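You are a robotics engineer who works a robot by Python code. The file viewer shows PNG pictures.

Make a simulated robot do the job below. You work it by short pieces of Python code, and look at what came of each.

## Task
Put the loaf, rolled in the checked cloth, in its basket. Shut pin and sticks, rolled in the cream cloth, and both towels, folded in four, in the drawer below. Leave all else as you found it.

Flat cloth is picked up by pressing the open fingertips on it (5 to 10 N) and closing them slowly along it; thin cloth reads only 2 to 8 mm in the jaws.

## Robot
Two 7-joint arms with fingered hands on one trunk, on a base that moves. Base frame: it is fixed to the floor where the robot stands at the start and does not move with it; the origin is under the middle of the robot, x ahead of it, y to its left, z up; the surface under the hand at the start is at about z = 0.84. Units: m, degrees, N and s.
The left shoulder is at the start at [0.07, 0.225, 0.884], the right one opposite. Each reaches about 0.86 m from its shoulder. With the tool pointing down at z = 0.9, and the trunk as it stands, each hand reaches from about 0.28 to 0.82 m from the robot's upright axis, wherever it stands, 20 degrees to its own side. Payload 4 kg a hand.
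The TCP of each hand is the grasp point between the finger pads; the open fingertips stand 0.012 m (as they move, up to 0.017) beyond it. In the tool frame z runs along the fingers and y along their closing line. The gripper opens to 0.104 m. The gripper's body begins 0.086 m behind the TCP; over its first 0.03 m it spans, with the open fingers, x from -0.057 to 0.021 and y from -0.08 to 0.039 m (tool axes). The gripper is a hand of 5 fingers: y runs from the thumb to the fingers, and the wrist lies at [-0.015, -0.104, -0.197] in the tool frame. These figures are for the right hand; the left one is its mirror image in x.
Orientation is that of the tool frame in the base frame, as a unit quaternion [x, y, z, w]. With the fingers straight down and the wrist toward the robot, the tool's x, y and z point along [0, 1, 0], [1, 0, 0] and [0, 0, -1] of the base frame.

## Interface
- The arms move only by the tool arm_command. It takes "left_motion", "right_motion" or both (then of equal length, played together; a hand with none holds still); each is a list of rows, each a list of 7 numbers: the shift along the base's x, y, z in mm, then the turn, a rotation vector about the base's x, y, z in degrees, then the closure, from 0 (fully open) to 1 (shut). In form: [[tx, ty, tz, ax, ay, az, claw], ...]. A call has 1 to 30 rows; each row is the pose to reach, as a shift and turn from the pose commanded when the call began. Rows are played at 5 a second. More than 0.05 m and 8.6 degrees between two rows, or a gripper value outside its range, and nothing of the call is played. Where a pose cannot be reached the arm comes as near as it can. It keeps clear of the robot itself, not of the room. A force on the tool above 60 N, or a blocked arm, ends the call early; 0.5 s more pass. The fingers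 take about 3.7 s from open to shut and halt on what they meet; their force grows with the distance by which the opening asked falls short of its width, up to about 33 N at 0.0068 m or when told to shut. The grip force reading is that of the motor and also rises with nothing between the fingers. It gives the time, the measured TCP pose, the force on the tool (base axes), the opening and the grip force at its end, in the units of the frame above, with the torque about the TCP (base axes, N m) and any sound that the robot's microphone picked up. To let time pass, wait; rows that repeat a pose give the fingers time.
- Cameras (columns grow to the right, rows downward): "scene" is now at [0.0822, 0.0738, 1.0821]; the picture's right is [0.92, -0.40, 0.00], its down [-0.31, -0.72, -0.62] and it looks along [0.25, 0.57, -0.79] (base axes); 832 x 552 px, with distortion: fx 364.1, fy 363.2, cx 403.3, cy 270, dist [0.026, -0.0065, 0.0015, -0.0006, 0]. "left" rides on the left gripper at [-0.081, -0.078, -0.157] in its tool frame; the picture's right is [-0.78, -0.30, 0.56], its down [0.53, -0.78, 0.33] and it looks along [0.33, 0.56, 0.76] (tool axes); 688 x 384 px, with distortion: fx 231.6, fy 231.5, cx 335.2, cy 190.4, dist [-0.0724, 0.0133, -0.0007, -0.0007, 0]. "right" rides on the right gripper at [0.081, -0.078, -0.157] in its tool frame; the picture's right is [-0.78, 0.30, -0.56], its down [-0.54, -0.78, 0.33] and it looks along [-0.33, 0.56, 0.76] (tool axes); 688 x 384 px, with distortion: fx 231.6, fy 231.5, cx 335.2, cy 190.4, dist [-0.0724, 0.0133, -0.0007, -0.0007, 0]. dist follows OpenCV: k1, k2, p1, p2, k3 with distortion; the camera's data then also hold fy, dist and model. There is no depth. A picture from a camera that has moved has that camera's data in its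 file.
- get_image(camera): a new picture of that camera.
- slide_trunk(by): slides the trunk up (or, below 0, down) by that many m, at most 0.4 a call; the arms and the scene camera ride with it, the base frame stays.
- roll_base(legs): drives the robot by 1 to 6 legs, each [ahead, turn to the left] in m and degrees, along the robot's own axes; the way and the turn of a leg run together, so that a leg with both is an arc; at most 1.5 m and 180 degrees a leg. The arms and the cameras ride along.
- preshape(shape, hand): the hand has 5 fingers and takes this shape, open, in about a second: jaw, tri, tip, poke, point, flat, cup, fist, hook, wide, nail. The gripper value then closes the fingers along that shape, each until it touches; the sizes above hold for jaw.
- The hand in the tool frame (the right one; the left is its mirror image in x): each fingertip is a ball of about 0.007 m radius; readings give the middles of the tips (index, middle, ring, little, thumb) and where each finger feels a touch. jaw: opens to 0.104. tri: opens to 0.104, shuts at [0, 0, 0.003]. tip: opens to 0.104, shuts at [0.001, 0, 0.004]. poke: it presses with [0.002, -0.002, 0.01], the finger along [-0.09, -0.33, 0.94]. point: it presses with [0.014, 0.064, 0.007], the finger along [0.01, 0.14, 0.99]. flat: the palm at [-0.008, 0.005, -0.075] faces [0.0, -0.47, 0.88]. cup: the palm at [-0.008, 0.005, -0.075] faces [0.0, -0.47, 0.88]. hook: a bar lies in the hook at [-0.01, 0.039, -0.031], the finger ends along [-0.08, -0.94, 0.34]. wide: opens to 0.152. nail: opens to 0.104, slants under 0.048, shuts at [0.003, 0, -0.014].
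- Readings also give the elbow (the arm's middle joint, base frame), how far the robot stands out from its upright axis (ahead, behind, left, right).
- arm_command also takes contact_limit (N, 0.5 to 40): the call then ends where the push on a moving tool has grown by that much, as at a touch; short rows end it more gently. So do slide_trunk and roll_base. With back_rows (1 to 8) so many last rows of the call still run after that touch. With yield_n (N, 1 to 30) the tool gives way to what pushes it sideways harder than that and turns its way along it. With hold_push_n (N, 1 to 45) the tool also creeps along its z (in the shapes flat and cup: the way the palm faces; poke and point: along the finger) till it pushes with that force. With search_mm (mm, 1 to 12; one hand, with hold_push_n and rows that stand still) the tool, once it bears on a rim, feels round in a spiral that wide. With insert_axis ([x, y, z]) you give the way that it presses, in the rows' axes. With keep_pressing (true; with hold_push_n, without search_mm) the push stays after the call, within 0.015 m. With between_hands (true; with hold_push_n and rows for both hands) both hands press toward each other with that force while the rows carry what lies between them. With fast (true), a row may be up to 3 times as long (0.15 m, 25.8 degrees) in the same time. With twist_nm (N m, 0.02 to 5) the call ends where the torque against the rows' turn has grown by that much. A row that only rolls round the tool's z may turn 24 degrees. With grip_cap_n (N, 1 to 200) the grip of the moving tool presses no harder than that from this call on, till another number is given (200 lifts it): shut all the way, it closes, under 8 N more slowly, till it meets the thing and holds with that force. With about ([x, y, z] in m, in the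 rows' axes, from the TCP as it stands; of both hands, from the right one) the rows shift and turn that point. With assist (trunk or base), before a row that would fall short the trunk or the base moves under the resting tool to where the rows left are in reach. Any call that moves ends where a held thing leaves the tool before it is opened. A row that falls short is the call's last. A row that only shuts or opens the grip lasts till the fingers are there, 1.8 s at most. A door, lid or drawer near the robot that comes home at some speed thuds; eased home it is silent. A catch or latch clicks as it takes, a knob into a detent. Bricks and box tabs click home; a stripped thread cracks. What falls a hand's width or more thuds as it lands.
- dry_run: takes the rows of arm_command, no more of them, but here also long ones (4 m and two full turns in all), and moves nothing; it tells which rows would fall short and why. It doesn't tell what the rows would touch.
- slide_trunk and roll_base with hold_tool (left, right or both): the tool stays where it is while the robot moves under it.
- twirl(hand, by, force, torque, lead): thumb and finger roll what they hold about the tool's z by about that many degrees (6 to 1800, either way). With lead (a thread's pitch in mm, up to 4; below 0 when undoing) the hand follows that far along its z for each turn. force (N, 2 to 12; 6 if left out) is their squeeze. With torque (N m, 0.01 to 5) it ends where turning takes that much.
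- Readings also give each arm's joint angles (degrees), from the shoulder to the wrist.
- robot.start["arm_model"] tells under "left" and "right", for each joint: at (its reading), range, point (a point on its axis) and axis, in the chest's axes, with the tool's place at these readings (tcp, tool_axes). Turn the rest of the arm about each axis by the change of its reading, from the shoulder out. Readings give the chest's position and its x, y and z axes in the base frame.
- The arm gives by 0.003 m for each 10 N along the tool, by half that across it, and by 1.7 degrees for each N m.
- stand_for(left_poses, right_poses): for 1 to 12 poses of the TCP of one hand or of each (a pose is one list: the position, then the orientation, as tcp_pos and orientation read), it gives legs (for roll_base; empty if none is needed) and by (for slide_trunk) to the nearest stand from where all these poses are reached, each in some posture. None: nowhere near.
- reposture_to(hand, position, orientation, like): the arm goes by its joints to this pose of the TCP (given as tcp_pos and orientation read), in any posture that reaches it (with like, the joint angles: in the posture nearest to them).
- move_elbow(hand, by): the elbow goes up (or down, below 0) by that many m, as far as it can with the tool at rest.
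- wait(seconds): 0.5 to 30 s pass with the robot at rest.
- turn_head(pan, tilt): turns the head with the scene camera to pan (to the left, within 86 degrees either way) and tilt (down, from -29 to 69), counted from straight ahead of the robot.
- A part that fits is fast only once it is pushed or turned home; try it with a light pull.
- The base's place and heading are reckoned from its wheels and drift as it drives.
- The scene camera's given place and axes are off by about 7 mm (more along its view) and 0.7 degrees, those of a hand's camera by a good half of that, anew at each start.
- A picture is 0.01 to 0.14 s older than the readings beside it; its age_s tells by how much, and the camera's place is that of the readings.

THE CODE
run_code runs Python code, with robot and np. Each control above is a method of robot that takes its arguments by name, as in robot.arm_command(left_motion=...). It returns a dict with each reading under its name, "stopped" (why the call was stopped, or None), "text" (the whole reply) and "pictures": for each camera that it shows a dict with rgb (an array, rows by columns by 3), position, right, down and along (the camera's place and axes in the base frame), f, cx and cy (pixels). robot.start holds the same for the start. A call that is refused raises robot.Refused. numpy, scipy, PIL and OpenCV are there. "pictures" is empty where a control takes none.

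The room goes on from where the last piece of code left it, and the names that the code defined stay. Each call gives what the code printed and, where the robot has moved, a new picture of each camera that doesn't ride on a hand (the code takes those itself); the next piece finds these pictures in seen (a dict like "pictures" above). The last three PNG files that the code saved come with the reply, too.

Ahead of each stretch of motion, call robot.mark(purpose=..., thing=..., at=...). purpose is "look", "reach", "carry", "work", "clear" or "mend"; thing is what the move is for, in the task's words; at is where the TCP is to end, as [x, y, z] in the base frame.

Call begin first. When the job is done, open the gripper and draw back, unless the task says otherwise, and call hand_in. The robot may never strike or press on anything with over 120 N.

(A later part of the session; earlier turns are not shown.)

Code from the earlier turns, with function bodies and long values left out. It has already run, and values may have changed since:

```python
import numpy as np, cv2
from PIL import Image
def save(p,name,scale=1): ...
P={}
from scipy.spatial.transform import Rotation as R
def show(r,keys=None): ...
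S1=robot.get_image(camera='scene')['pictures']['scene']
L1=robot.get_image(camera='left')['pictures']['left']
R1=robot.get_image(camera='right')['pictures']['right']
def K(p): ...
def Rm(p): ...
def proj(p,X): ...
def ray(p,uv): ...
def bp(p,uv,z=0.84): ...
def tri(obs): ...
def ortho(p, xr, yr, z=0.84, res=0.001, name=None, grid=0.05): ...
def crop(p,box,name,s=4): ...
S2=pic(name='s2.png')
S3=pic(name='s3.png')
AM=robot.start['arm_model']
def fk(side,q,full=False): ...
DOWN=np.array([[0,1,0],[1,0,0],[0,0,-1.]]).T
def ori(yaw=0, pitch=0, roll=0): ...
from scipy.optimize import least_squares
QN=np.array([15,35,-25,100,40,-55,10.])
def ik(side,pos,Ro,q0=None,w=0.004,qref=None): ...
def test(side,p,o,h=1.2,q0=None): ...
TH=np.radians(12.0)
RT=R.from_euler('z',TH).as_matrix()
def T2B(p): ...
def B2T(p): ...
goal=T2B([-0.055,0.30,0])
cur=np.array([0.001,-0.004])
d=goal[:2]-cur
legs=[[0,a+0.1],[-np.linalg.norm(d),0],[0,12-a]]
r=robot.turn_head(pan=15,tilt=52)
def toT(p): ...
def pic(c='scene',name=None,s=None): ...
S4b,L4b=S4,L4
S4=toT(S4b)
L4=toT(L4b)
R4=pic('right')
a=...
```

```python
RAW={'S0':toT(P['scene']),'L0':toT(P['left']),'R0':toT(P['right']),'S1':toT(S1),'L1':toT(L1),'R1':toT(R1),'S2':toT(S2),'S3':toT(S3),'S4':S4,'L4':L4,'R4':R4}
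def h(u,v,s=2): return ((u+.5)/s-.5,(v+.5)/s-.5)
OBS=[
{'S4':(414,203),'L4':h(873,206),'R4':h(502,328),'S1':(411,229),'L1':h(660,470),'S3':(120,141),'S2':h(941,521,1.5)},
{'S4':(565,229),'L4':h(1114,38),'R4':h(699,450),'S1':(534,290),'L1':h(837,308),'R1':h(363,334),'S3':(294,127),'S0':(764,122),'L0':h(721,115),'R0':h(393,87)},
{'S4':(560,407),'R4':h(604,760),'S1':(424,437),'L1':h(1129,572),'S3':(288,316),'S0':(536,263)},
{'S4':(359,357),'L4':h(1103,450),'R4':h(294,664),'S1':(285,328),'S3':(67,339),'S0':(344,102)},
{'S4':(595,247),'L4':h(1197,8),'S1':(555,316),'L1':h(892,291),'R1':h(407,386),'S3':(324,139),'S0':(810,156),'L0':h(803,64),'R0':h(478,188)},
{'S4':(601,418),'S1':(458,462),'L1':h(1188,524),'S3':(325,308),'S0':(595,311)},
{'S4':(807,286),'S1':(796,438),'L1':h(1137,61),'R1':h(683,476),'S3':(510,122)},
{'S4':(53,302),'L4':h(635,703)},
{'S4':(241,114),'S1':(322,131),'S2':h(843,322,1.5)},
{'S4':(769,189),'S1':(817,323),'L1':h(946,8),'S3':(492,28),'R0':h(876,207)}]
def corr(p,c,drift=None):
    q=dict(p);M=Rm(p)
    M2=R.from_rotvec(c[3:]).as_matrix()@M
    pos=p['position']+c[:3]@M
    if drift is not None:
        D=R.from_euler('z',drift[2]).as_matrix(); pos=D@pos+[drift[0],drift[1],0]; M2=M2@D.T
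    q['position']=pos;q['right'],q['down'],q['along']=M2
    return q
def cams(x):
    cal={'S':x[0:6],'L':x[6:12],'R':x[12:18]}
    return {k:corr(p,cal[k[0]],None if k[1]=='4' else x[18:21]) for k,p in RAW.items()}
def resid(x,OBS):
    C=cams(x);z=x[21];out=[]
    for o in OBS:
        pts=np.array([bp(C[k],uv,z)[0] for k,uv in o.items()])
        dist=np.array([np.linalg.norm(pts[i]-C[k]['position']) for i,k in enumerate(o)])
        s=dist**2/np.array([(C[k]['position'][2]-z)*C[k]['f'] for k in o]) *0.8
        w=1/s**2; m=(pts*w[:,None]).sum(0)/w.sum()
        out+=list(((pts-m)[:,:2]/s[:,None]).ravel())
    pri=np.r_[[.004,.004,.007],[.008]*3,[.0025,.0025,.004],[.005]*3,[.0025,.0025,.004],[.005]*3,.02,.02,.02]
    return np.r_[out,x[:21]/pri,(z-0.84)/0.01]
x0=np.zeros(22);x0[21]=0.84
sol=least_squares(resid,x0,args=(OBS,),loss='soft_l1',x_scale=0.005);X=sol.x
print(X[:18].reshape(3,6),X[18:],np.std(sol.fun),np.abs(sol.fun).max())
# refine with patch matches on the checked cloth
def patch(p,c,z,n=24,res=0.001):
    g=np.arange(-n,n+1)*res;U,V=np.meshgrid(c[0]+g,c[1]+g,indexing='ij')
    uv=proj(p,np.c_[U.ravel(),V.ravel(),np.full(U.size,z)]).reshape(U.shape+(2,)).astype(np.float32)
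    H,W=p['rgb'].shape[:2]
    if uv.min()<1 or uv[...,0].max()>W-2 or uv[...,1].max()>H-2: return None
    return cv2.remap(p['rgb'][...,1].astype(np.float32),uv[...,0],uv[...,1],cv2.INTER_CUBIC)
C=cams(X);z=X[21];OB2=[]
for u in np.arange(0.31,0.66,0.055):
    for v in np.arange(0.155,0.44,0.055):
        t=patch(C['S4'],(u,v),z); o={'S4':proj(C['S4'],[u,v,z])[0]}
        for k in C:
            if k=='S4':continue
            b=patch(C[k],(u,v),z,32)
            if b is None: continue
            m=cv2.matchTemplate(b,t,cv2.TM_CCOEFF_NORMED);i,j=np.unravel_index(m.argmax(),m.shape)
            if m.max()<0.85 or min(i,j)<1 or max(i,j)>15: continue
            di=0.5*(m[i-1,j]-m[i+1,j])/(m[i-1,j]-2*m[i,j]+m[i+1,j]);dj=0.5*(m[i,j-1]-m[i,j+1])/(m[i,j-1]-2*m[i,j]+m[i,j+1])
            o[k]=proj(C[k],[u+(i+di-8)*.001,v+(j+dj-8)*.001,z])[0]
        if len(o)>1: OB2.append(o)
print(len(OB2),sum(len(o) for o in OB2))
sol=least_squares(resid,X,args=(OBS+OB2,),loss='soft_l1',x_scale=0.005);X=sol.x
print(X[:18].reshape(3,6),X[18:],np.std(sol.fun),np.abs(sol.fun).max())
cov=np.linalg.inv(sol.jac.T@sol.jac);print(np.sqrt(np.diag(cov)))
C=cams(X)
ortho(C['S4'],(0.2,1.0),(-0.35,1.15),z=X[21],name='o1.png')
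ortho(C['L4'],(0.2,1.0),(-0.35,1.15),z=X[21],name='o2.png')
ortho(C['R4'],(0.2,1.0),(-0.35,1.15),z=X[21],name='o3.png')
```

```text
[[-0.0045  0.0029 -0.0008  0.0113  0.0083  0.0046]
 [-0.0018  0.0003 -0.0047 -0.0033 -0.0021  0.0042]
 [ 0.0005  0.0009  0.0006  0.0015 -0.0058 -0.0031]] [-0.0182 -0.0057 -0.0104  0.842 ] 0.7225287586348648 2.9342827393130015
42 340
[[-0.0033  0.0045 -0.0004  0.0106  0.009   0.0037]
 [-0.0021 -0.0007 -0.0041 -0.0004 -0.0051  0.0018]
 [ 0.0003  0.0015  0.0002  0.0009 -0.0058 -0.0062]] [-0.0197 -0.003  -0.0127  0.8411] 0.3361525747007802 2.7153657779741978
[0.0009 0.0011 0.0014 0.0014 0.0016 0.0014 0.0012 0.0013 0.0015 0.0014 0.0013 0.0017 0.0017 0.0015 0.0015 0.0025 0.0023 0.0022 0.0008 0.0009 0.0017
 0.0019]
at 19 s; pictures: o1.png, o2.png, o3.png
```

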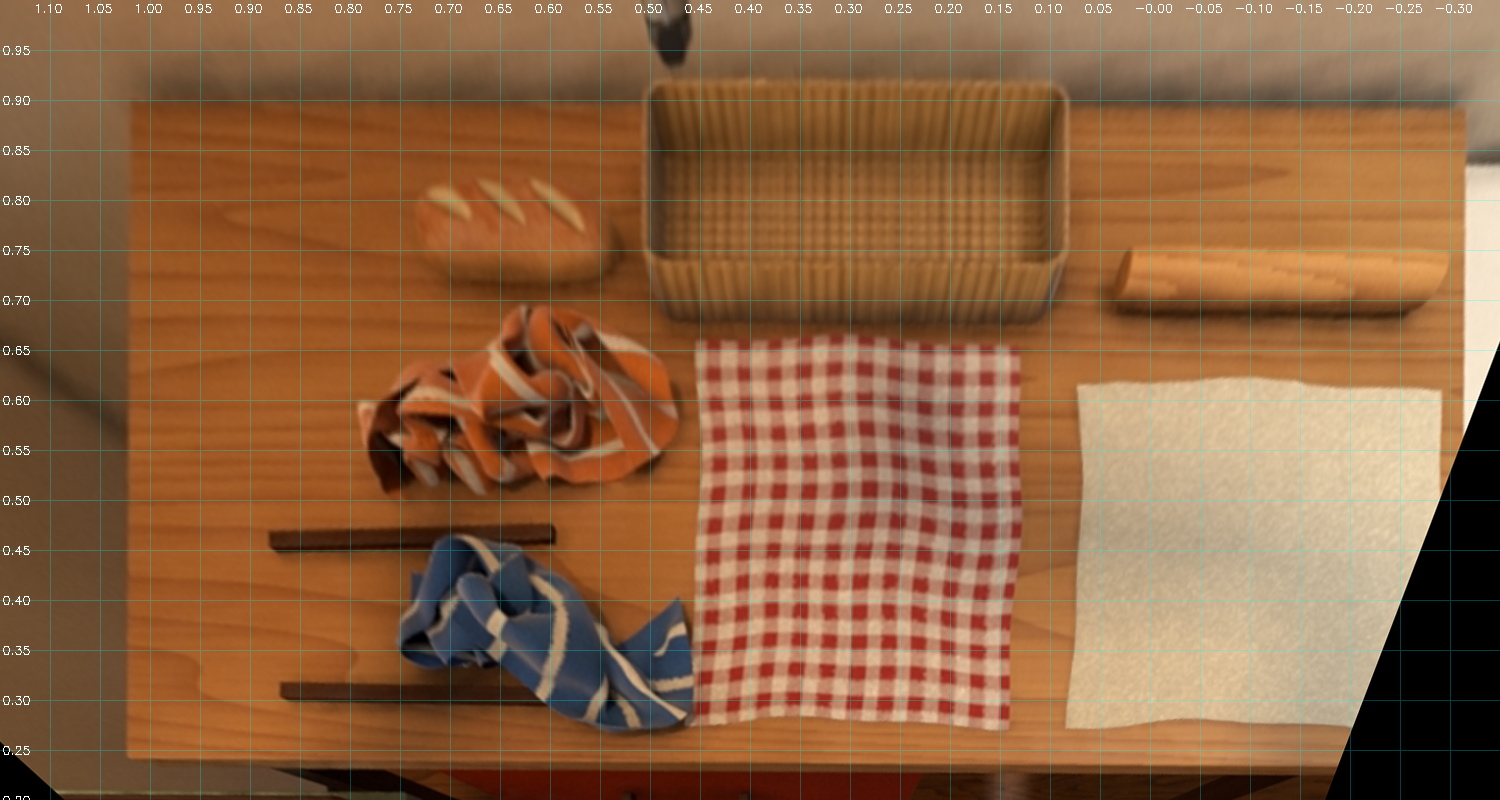

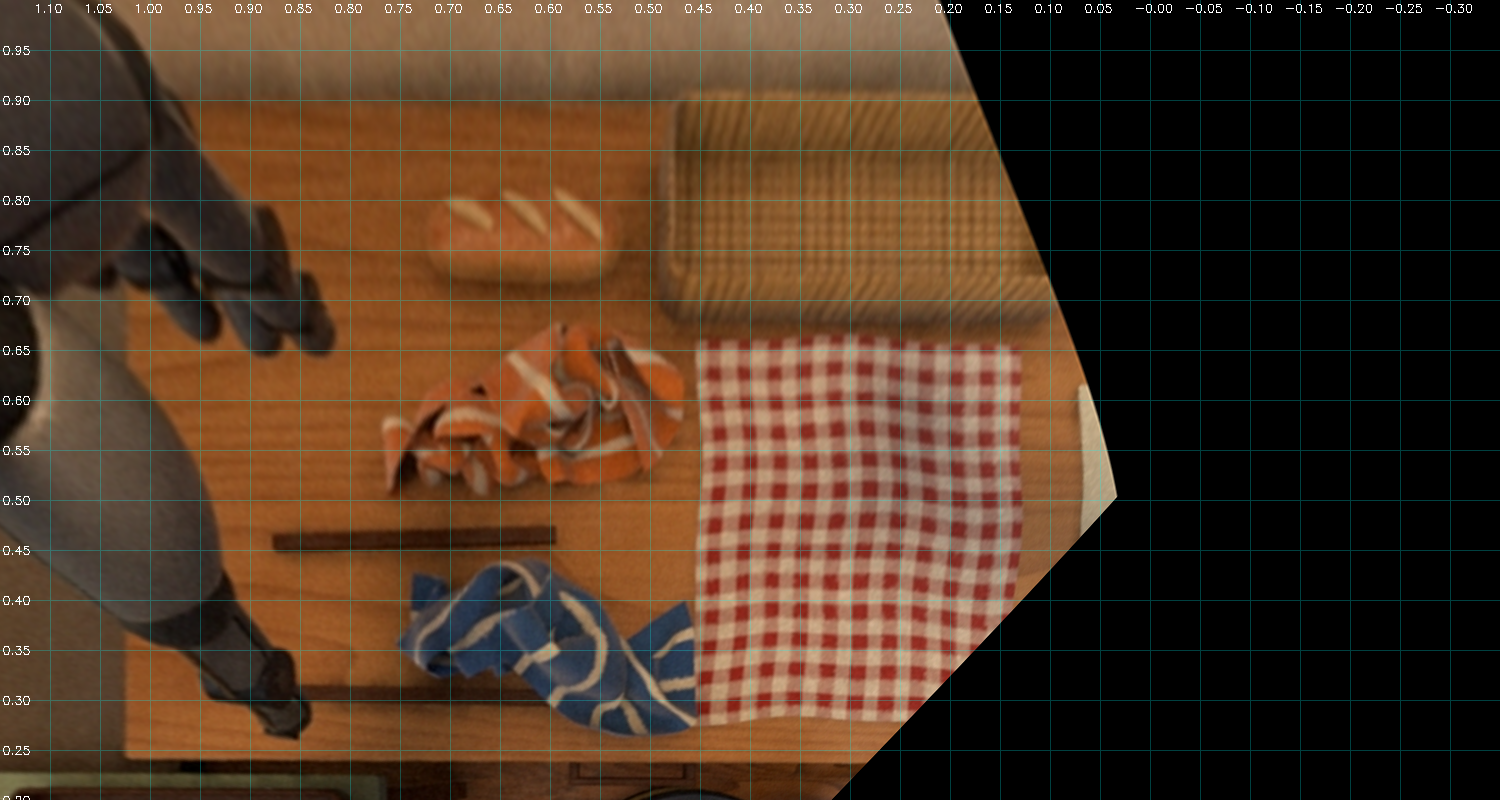

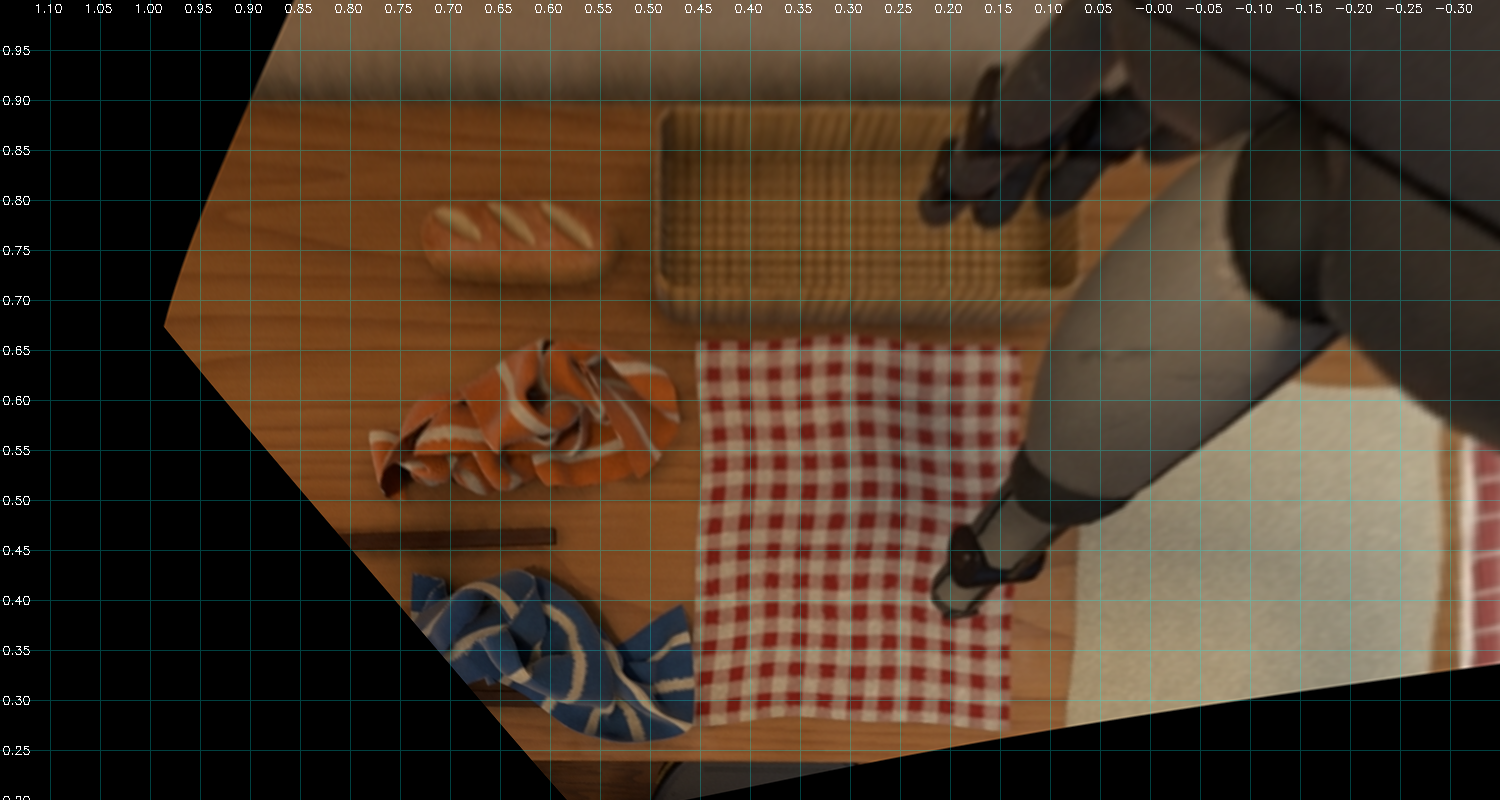

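```python
CAL={'scene':X[0:6].copy(),'left':X[6:12].copy(),'right':X[12:18].copy()}
ZT=0.84
def pic(c='scene',name=None,s=None):
    p=corr(toT(robot.get_image(camera=c)['pictures'][c]),CAL[c])
    if name: save(p,name,s or (1.5 if c=='scene' else 2))
    return p
from scipy.interpolate import PchipInterpolator
from scipy.spatial.transform import RotationSpline, Slerp
ST={}
def upd(r):
    for k,v in r.items():
        if k not in('pictures',): ST[k]=v
    return r
upd(r)
def pose(side):
    return B2T(ST[side+'_tcp_pos']), RT.T@R.from_quat(ST[side+'_orientation']).as_matrix()
def quatB(o): return list(R.from_matrix(RT@o).as_quat())
def ypr(o):
    e=R.from_matrix(o@DOWN.T).as_euler('ZXY',degrees=True); return np.array([e[0],-e[2],e[1]])
CL={'left':0.0,'right':0.0}
def cw(w,mx=0.104): return float(np.clip(1-w/mx,0,1))
def brief(r=None,sides=('left','right')):
    if r is not None:
        extra=[l for l in r['text'].split('\n') if l.split(':')[0] not in robot.start]
        print('t',r.get('time_s'),'stopped:',r['stopped'],extra)
    for s in sides:
        p,o=pose(s)
        print(' ',s,np.round(p,4),'ypr',np.round(ypr(o),1),'F',np.round(B2T(ST[s+'_ft_force']),1),'w',ST[s+'_gripper_width'],'g',ST[s+'_grip_force'],'q',np.round(ST[s+'_joint angles']),'el',np.round(B2T(ST[s+'_elbow']),2))
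def tips(side):
    p,o=pose(side); return p+np.array(ST[side+'_fingertips'])@o.T
def plan(ways,step=0.04,astep=7.0,n=None,ease=True):
    # ways: {side:[(pos,ori,claw),...]}, same count for both; None keeps the last value
    cur={};
    for s,w in ways.items():
        p,o=pose(s);L=[(p,o,CL[s])]
        for a in w:
            a=list(a)+[None]*(3-len(a))
            L.append((L[-1][0] if a[0] is None else np.array(a[0],float),L[-1][1] if a[1] is None else a[1],L[-1][2] if a[2] is None else a[2]))
        cur[s]=L
    m=len(next(iter(cur.values())))
    seg=[max(max(np.linalg.norm(L[i+1][0]-L[i][0])/step,np.degrees(R.from_matrix(L[i+1][1]@L[i][1].T).magnitude())/astep,abs(L[i+1][2]-L[i][2])*10,0.3) for L in cur.values()) for i in range(m-1)]
    t=np.r_[0,np.cumsum(seg)]
    N=n or int(np.ceil(t[-1]*(1.15 if ease else 1)))+(1 if ease else 0)
    while True:
        x=np.arange(1,N+1)/N
        if ease:
            g=np.linspace(0,1,400);e=min(0.5,2.0/N);vv=np.minimum(1,np.minimum(g,1-g)/e+0.15);cs=np.r_[0,np.cumsum((vv[1:]+vv[:-1])/2)];x=np.interp(x,g,cs/cs[-1])
        tt=np.clip(x*t[-1],0,t[-1]);out={};ok=True
        for s,L in cur.items():
            Pp=PchipInterpolator(t,np.array([a[0] for a in L]))(tt)
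            Ro=Slerp(t,R.from_matrix([a[1] for a in L]))(tt)
            cl=np.interp(tt,t,[a[2] for a in L])
            out[s]=[(Pp[i],Ro[i].as_matrix(),float(cl[i])) for i in range(N)]
            prev=L[0]
            for a in out[s]:
                if np.linalg.norm(a[0]-prev[0])>0.048 or np.degrees(R.from_matrix(a[1]@prev[1].T).magnitude())>8.3: ok=False
                prev=a
        if ok: return out
        N+=1
def torows(seq,p0,o0):
    return [[float(x) for x in list(T2B(a[0]-p0)*1000)+list(T2B(R.from_matrix(a[1]@o0.T).as_rotvec(degrees=True)))+[np.clip(a[2],0,1)]] for a in seq]
def play(out,dry=False,quiet=False,**kw):
    N=len(next(iter(out.values())));ref={s:pose(s) for s in out}
    if dry:
        k=int(np.ceil(N/30));idx=list(range(N-1,-1,-k))[::-1]
        r=robot.dry_run(**{s+'_motion':torows([out[s][i] for i in idx],*ref[s]) for s in out});print(N,'rows;',r['text']);return r
    nc=int(np.ceil(N/30));b=np.round(np.linspace(0,N,nc+1)).astype(int)
    for i in range(nc):
        r=upd(robot.arm_command(**{s+'_motion':torows(out[s][b[i]:b[i+1]],*ref[s]) for s in out},**kw))
        for s in out: CL[s]=float(np.clip(out[s][b[i+1]-1][2],0,1)); ref[s]=out[s][b[i+1]-1][:2]
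        if r['stopped']: break
    if not quiet: brief(r,tuple(out))
    return r
def go(left=None,right=None,step=0.04,astep=7.0,n=None,ease=True,dry=False,**kw):
    ways={s:w for s,w in (('left',left),('right',right)) if w is not None}
    return play(plan(ways,step,astep,n,ease),dry=dry,**kw)
def raw(left=None,right=None,quiet=False,**kw):
    # rows: [du,dv,dz (m), claw] relative to the commanded pose
    a={}
    for s,w in (('left',left),('right',right)):
        if w is not None:
            a[s+'_motion']=[[float(x) for x in list(T2B(q[:3])*1000)+(list(T2B(q[4:7])) if len(q)>4 else [0,0,0])+[q[3]]] for q in w];CL[s]=float(w[-1][3])
    r=upd(robot.arm_command(**a,**kw))
    if not quiet: brief(r,tuple(k[:-7] for k in a))
    return r
def mark(purpose,thing,at): robot.mark(purpose=purpose,thing=thing,at=[float(x) for x in T2B(at)])
def ikT(side,p,o,q0=None,qref=None,pr=True,dz=0,w=0.004):
    A=np.array(ST['chest axes']);c=np.array(ST['chest position'])+[0,0,dz]
    q,e,a,el=ik(side,A@(T2B(p)-c),A@RT@o,q0,qref=qref,w=w)
    if pr: print(side,np.round(p,3),np.round(q),'err %.3f %.1f'%(e,a),'elbow',np.round(B2T(A.T@el+c),2))
    return q
brief(r);print(B2T(ST['chest position']))
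ims=[ortho(C[k],(0.66,0.82),(0.49,0.75),z=0.869,res=0.0005,grid=0.02) for k in ('S4','L4','R4')]
Image.fromarray(np.hstack(ims)).save('o1.png')
ims=[ortho(C[k],(0.64,0.90),(0.05,0.55),z=0.897,res=0.0007,grid=0.05) for k in ('S4','R4')]
Image.fromarray(np.hstack(ims)).save('o2.png')
ikT('left',[0.732,0.615,0.87],ori(0,15));ikT('left',[0.43,0.29,0.87],ori(-15,15));ikT('left',[0.765,0.29,0.885],ori(0,20))
ikT('right',[0.29,0.18,0.85],ori(20,0));ikT('right',[0.29,0.18,0.85],ori(30,0));ikT('right',[0.32,0.05,1.0],ori(25,0))
```

```text
t 19.1 stopped: None []
  left [0.3056 0.6757 1.2112] ypr [-1.1 -0.   0. ] F [-0.4  1.2 -0.5] w 0.1037 g 0.0 q [ 20.  88.  28. 125.  95. -99.  35.] el [0.03 0.85 1.21]
  right [0.4279 0.374  1.2106] ypr [-1.2 -0.1 -0.1] F [ 0.6 -0.   0.2] w 0.1037 g 0.2 q [ 109.    4.  -75.   90. -108.  103.  -99.] el [0.3  0.06 1.32]
[-0.0711  0.3025  1.2039]
left [0.732 0.615 0.87 ] [ 55.  22. -27.  43.  31. -40.   4.] err 0.000 0.0 elbow [0.27 0.63 1.04]
left [0.43 0.29 0.87] [ 15.   7. -41. 115. -10. -76.  30.] err 0.000 0.0 elbow [0.11 0.55 0.89]
left [0.765 0.29  0.885] [ 71. -15. -51.   8.   2. -28.  52.] err 0.014 1.3 elbow [0.3  0.42 1.12]
right [0.29 0.18 0.85] [  1.  31. -34. 139.  12. -86.  28.] err 0.000 0.0 elbow [ 0.01 -0.08  0.92]
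right [0.29 0.18 0.85] [  4.  36. -34. 138.  21. -80.  21.] err 0.000 0.0 elbow [ 0.03 -0.11  0.93]
right [0.32 0.05 1.  ] [ 15.  62.  -6. 141.  64. -84.  24.] err 0.000 0.0 elbow [ 0.05 -0.22  1.06]
at 19 s; pictures: o1.png, o2.png
```

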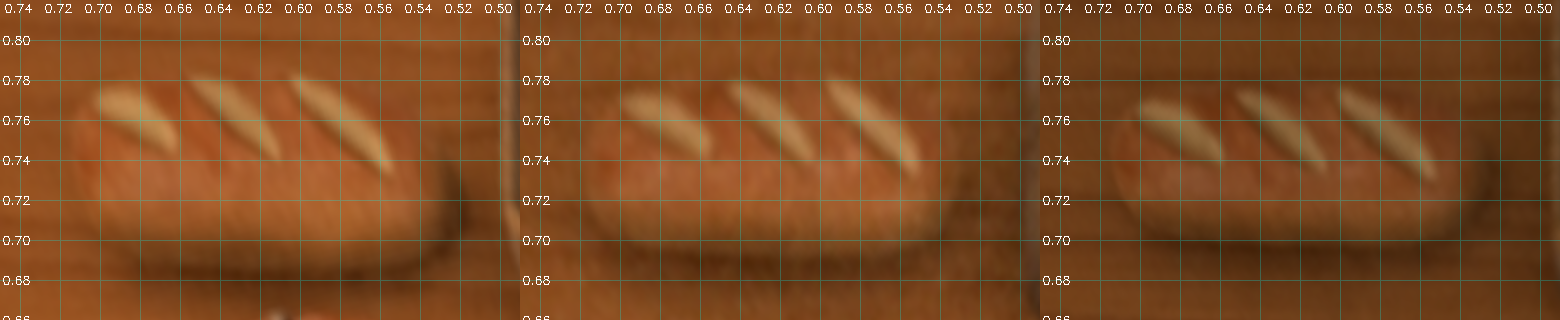

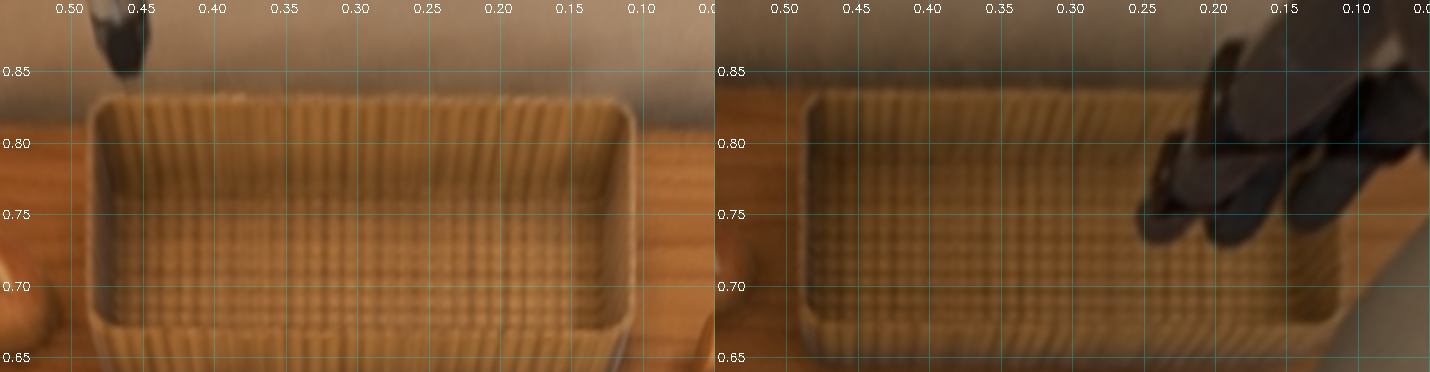

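```python
def repo(side,p,o,q=None):
    q=ikT(side,p,o) if q is None else q
    r=upd(robot.reposture_to(hand=side,position=[float(x) for x in T2B(p)],orientation=[float(x) for x in quatB(o)],like=[float(x) for x in q]));brief(r,(side,));return r
mark("reach","the checked cloth",[0.33,0.06,0.95])
repo('right',[0.33,0.06,0.95],ori(25,0))
mark("reach","the loaf",[0.733,0.618,0.87])
repo('left',[0.71,0.618,0.955],ori(0,15))
L=pic('left','l.png')
ortho(L,(0.62,0.82),(0.49,0.75),z=0.869,res=0.0005,grid=0.02,name='o1.png');
```

```text
right [0.33 0.06 0.95] [ 10.  58. -11. 139.  54. -79.  22.] err 0.000 0.0 elbow [ 0.04 -0.2   1.03]
t 23.7 stopped: None []
  right [0.3295 0.0598 0.9498] ypr [25.1  0.1 -0.1] F [-0.2  0.5  0.4] w 0.1037 g 0.1 q [ 10.  59. -12. 139.  54. -78.  23.] el [ 0.04 -0.21  1.03]
left [0.71  0.618 0.955] [ 54.  27. -25.  61.  30. -55.   9.] err 0.000 0.0 elbow [0.26 0.66 1.04]
t 26.4 stopped: None []
  left [0.7101 0.6176 0.9546] ypr [-0.3 14.9  0.3] F [-0.4  1.3  0.9] w 0.1037 g 0.1 q [ 54.  27. -25.  61.  30. -56.   9.] el [0.26 0.66 1.04]
at 26 s; pictures: scene, l.png, o1.png
```

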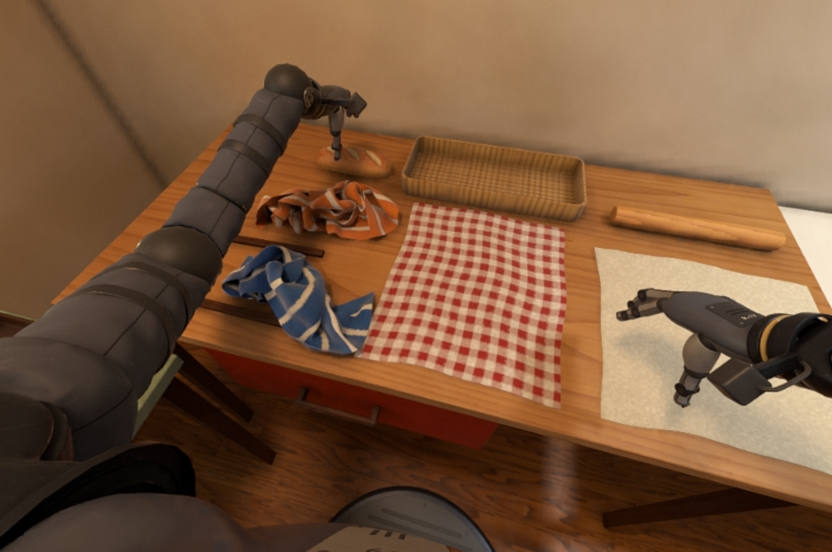

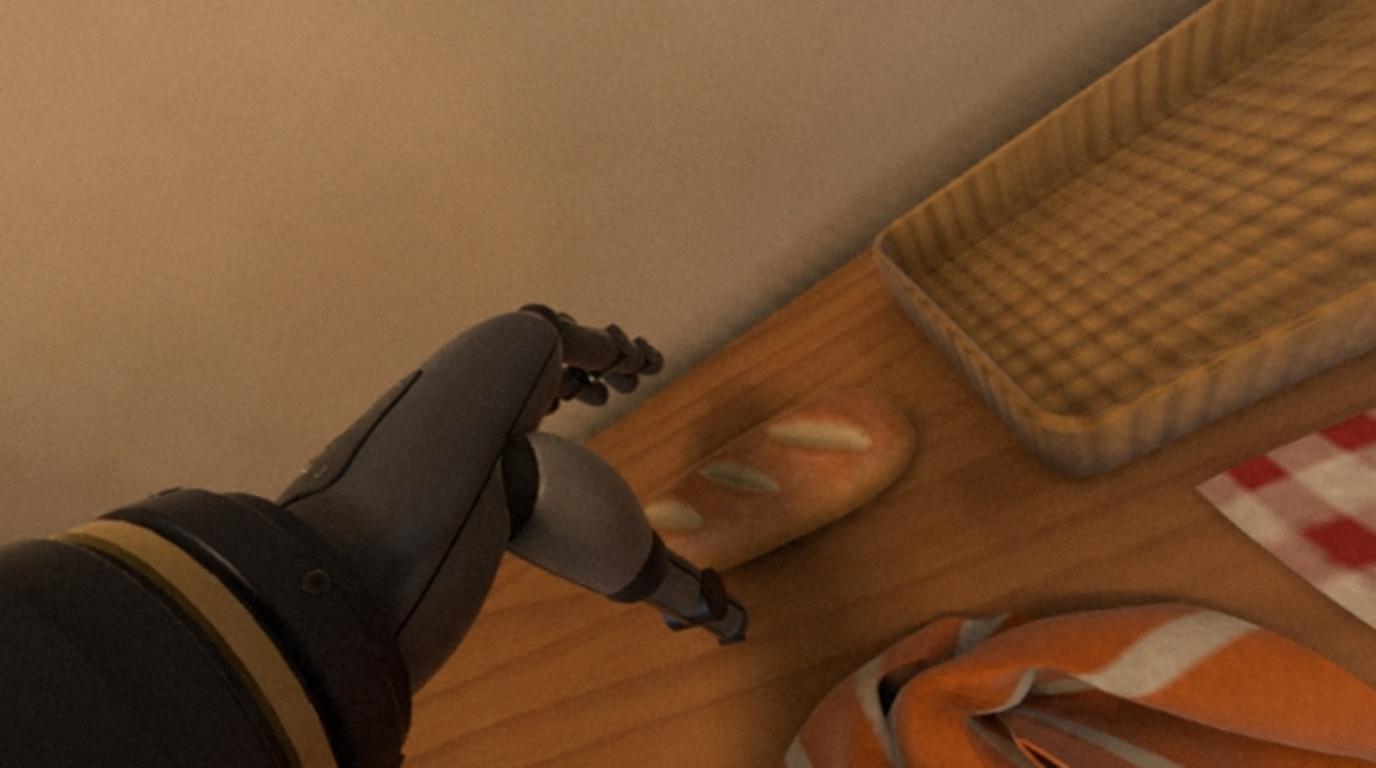

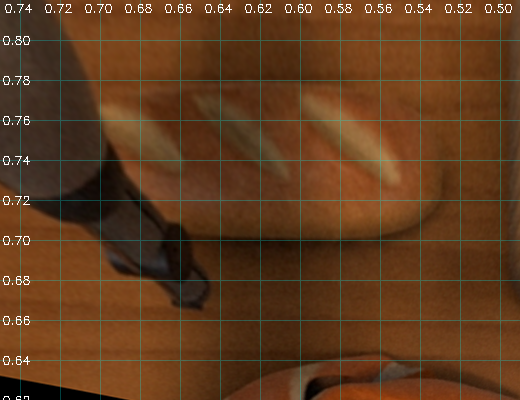

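```python
go(left=[([0.733,0.617,0.905],ori(0,12),cw(0.09)),([0.736,0.617,0.871],ori(0,12),cw(0.088))],step=0.025)
r=raw(left=[[0,0,0,0.5],[0,0,0,0.55],[0,0,0,0.55]],grip_cap_n=7)
print(r['text'])
L=pic('left','l.png')
```

```text
t 28.0 stopped: None ["left joints allow a turn about the tool's z of: [20.0, -50.0]"]
  left [0.7361 0.6175 0.8715] ypr [ 0.2 12.2 -0.2] F [1.1 0.7 1.1] w 0.0898 g 0.1 q [ 58.  20. -26.  37.  32. -42.   0.] el [0.28 0.62 1.05]
t 29.7 stopped: None ['left_mean force: [0.85, 0.93, 1.15]', 'left_touch: [[-0.0062, 0.0301, 0.0047], [0.011, 0.028, 0.0042], [0.0264, 0.0275, 0.0032], -, [0.0007, -0.0281, 0.0049]]', 'right_mean force: [-0.97, -0.12, 0.04]', "left joints allow a turn about the tool's z of: [20.0, -50.0]"]
  left [0.7361 0.6177 0.8714] ypr [ 0.2 12.2 -0.1] F [0.5 0.6 0.8] w 0.053 g 7.0 q [ 58.  20. -26.  37.  32. -42.   1.] el [0.28 0.62 1.05]
time_s: 29.7
left_tcp_pos: [0.5916, 0.7572, 0.8714]
left_orientation: [0.624, 0.774, 0.082, 0.067]
left_ft_force: [0.4, 0.7, 0.8]
left_mean force: [0.85, 0.93, 1.15]
left_moment: [-0.17, -0.01, 0.04]
left_gripper_width: 0.053
left_grip_force: 7.0
left_shape: jaw
left_fingertips: [[-0.0058, 0.0339, 0.0037], [0.0107, 0.034, 0.0039], [0.0268, 0.0324, 0.0005], [0.0424, 0.0308, -0.0116], [0.0, -0.0335, 0.0033]]
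left_touch: [[-0.0062, 0.0301, 0.0047], [0.011, 0.028, 0.0042], [0.0264, 0.0275, 0.0032], -, [0.0007, -0.0281, 0.0049]]
left_joint angles: [58.2, 19.6, -25.8, 37.2, 31.7, -41.9, 0.6]
left_elbow: [0.146, 0.667, 1.053]
right_tcp_pos: [0.3104, 0.1271, 0.9501]
right_orientation: [0.445, 0.895, 0.0, 0.002]
right_ft_force: [-1.0, -0.1, 0.1]
right_mean force: [-0.97, -0.12, 0.04]
right_moment: [-0.1, -0.15, -0.11]
right_gripper_width: 0.1037
right_grip_force: 0.1
right_shape: jaw
right_fingertips: [[0.0059, 0.0585, 0.0027], [-0.0111, 0.059, 0.0036], [-0.0279, 0.0588, 0.0004], [-0.0428, 0.057, -0.0191], [0.0006, -0.0594, 0.0017]]
right_joint angles: [10.4, 58.7, -12.0, 138.7, 53.9, -78.5, 22.7]
right_elbow: [0.081, -0.192, 1.035]
left joints allow a turn about the tool's z of: [20.0, -50.0]
trunk travel left (down, up): [-0.699, 0.241]
robot x, y, heading: [-0.1352, 0.2818, 10.6]
stands out: [0.86, 0.27, 0.4, 0.58]
chest position: [-0.1322, 0.2808, 1.2031]
chest axes: [[0.9823, 0.1874, -0.0002], [-0.1874, 0.9823, 0.0], [0.0002, 0.0, 1.0]]
head pan, tilt: [14.9, 52.0]
at 30 s; pictures: scene, l.png
```

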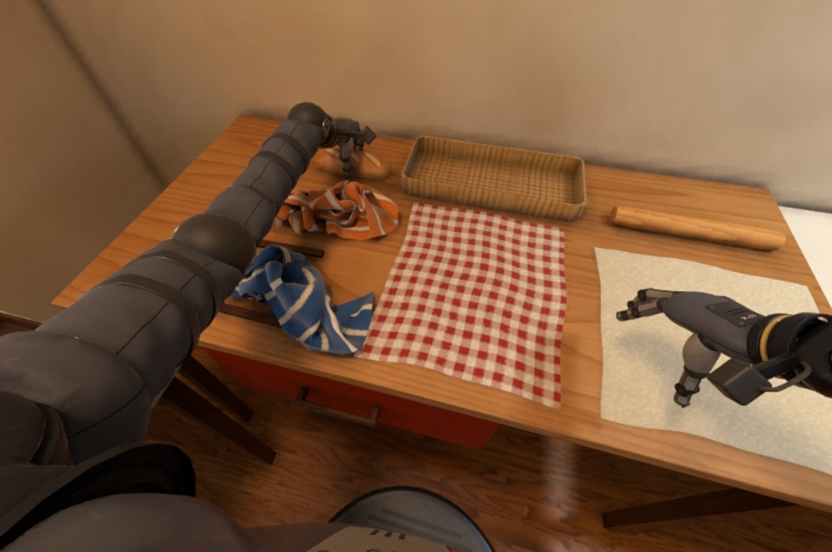

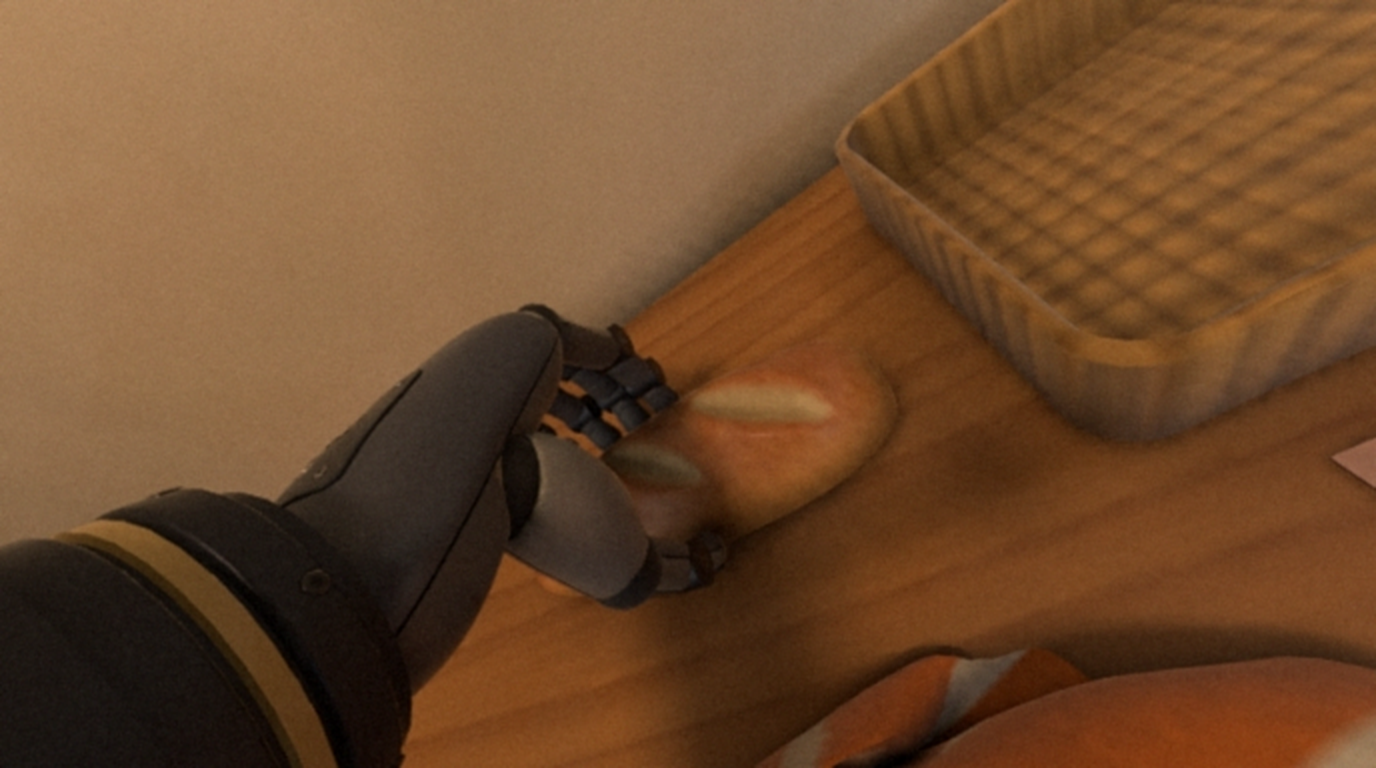

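```python
mark("carry","the loaf",[0.43,0.29,0.874])
o=ori(0,12)
W=[([0.73,0.61,0.925],o),([0.67,0.54,0.965],o),([0.50,0.35,0.945],o),([0.432,0.292,0.90],o),([0.43,0.29,0.8745],o)]
go(left=W,dry=True)
r=go(left=W,step=0.035)
L=pic('left','l.png')
```

```text
17 rows; every row is in reach
left fingertips at the last pose, as now bent (base frame): [[0.395, 0.374, 0.878], [0.391, 0.391, 0.878], [0.386, 0.406, 0.881], [0.378, 0.421, 0.893], [0.328, 0.366, 0.865]]
t 33.2 stopped: stopped in row 16 (left hand): the held thing left the tool; the commanded pose is now the measured one ["left joints allow a turn about the tool's z of: [240.0, -40.0]", 'stopped in row 16 (left hand): the held thing left the tool; the commanded pose is now the measured one']
  left [0.4657 0.3196 0.9322] ypr [-0.2 12.1 -0.1] F [2.1 0.3 0.7] w 0.0456 g 0.0 q [ 35.  12. -49. 113.  -3. -96.  50.] el [0.2  0.58 0.94]
at 33 s; pictures: scene, l.png
```

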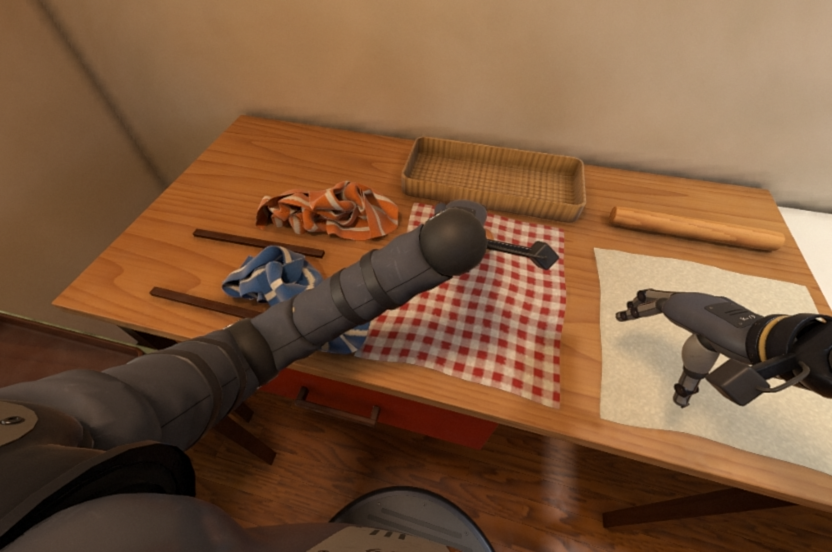

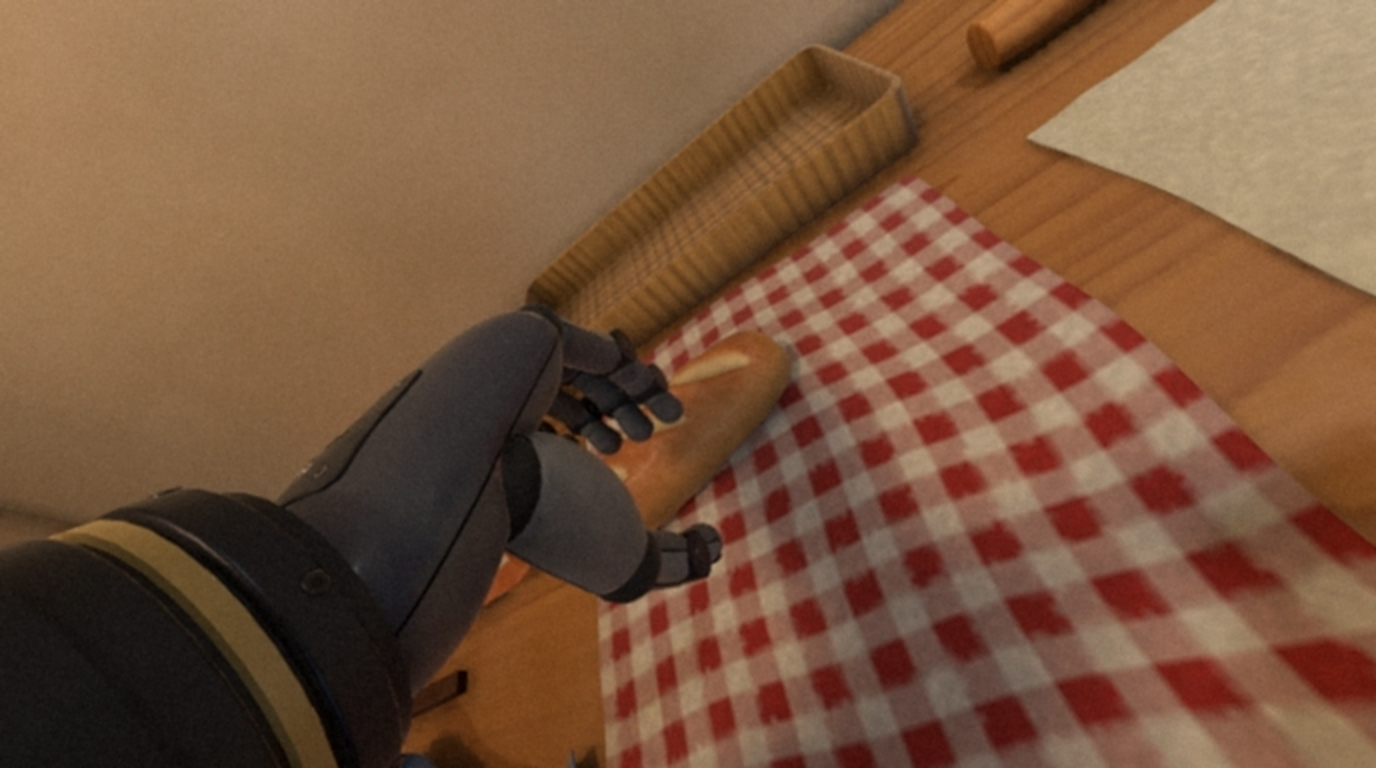

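```python
Rr=pic('right','r.png')
ims=[ortho(p,(0.3,0.72),(0.12,0.58),z=0.87,res=0.0007,grid=0.05) for p in (L,Rr)]
Image.fromarray(np.hstack(ims)).save('o1.png')
```

```text
at 33 s; pictures: r.png, o1.png
```

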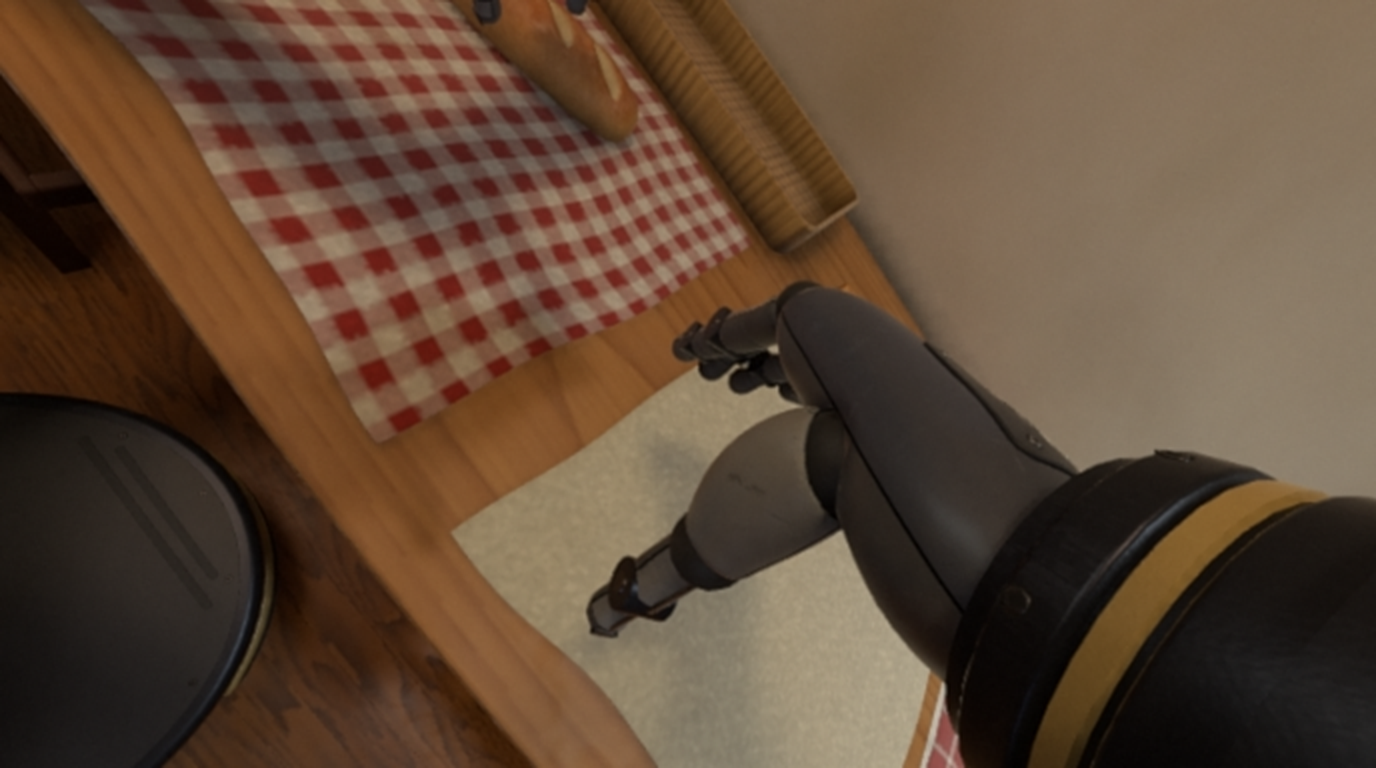

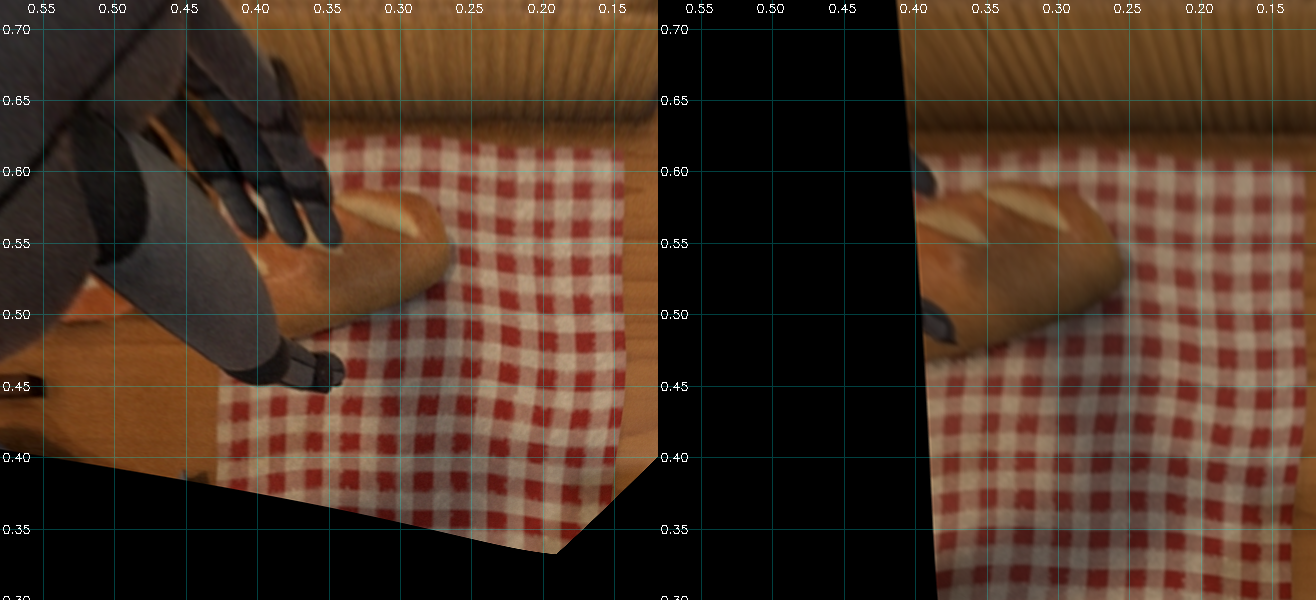

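```python
def overlay(p,pts,name=None,s=2,col=(0,255,0),im=None,line=False,rad=1):
    if im is None: im=np.array(Image.fromarray(p['rgb']).resize((int(p['rgb'].shape[1]*s),int(p['rgb'].shape[0]*s)),Image.BICUBIC))
    uv=(proj(p,pts)+0.5)*s-0.5
    if line: cv2.polylines(im,[cv2.convexHull(uv.astype(np.int32))],True,col,1)
    else:
        for a in uv:
            if abs(a).max()<5000: cv2.circle(im,(int(round(a[0])),int(round(a[1]))),rad,col,-1)
    if name: Image.fromarray(im).save(name)
    return im
def capsule(c,yaw,Lh,r):
    a=np.array([-np.sin(np.radians(yaw)),np.cos(np.radians(yaw)),0]);d=np.random.RandomState(0).randn(1500,3);d/=np.linalg.norm(d,axis=1,keepdims=True)
    return np.array(c)+d*r+np.sign(d@a)[:,None]*a*(Lh-r)
cp=capsule([0.531,0.353,0.871],15,0.089,0.029)
a=overlay(L,cp,line=True,s=3);b=overlay(Rr,cp,line=True,s=3)
Image.fromarray(np.hstack([a[400:900,700:1300],b[0:500,500:1100]])).save('o1.png')
ikT('left',[0.531,0.35,0.862],ori(15,4),ST['left_joint angles']);ikT('left',[0.43,0.287,0.87],ori(0,4),ST['left_joint angles'])
```

```text
left [0.531 0.35  0.862] [ 33.   3. -38.  91. -10. -90.  51.] err 0.000 0.0 elbow [0.2  0.53 0.94]
left [0.43  0.287 0.87 ] [ 24.   2. -44. 108. -11. -95.  43.] err 0.000 0.0 elbow [0.15 0.52 0.91]
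at 33 s; pictures: o1.png
```

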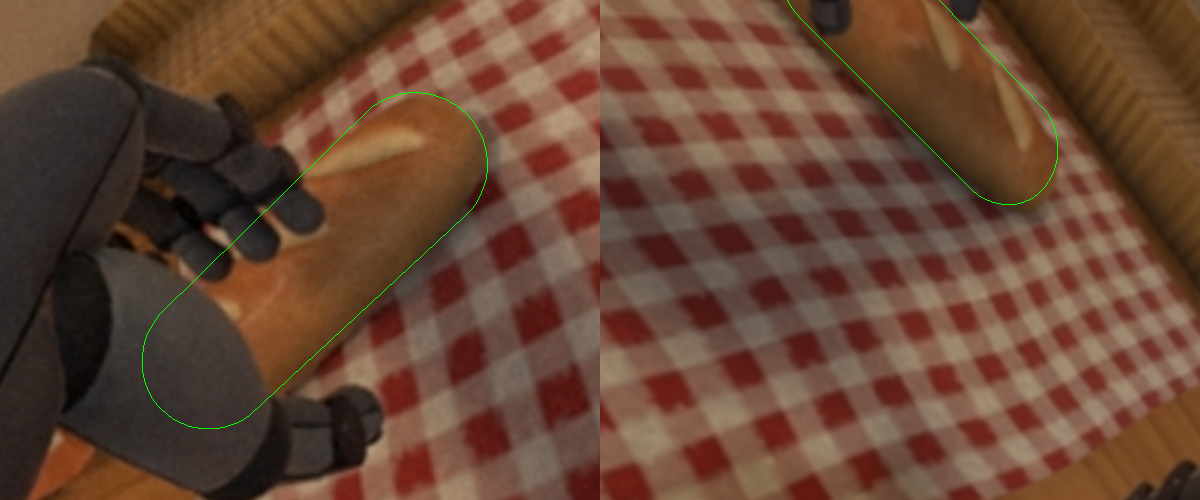

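```python
mark("mend","the loaf",[0.532,0.351,0.865])
CL['left']=cw(0.046)
o=ori(15,3)
go(left=[([0.525,0.348,0.93],ori(12,5),cw(0.088)),([0.532,0.351,0.90],o,cw(0.086)),([0.532,0.351,0.865],o,cw(0.086))],step=0.025)
r=raw(left=[[0,0,0,0.5],[0,0,0,0.6],[0,0,0,0.6]],grip_cap_n=9)
if 0.045<ST['left_gripper_width']<0.066:
    mark("carry","the loaf",[0.43,0.289,0.866])
    o2=ori(0,3)
    go(left=[([0.528,0.348,0.882],o),([0.44,0.294,0.882],o2),([0.43,0.289,0.8655],o2)],step=0.025)
L=pic('left','l.png')
```

```text
t 35.4 stopped: None ["left joints allow a turn about the tool's z of: [160.0, -60.0]"]
  left [0.5327 0.3514 0.8638] ypr [15.1  3.1  0. ] F [1.  1.  2.2] w 0.0852 g 0.1 q [ 38.   7. -44.  90.  -3. -92.  56.] el [0.22 0.55 0.95]
t 37.2 stopped: None ['left_mean force: [0.92, 1.28, 2.28]', 'left_touch: [[-0.0055, 0.0321, 0.0062], [0.0107, 0.0308, 0.0065], [0.0258, 0.0289, 0.0022], -, [-0.0008, -0.0268, 0.0031]]', 'right_mean force: [-0.82, -0.22, -0.44]', "left joints allow a turn about the tool's z of: [160.0, -60.0]"]
  left [0.5327 0.3512 0.8642] ypr [15.   3.1 -0.1] F [1.2 1.1 2.2] w 0.0554 g 9.0 q [ 38.   7. -44.  90.  -3. -92.  56.] el [0.22 0.55 0.95]
t 39.3 stopped: None ['left_touch: [[-0.0063, 0.029, 0.0059], [0.0104, 0.0279, 0.0044], [0.0267, 0.026, 0.0004], -, [-0.0006, -0.0255, 0.0015]]', "left joints allow a turn about the tool's z of: [240.0, -40.0]"]
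  left [0.4295 0.2887 0.8659] ypr [ 0.1  2.7 -0. ] F [-0.4  1.6  0.2] w 0.0497 g 8.8 q [ 30.   8. -52. 108.  -3. -96.  53.] el [0.18 0.55 0.93]
at 39 s; pictures: scene, l.png
```

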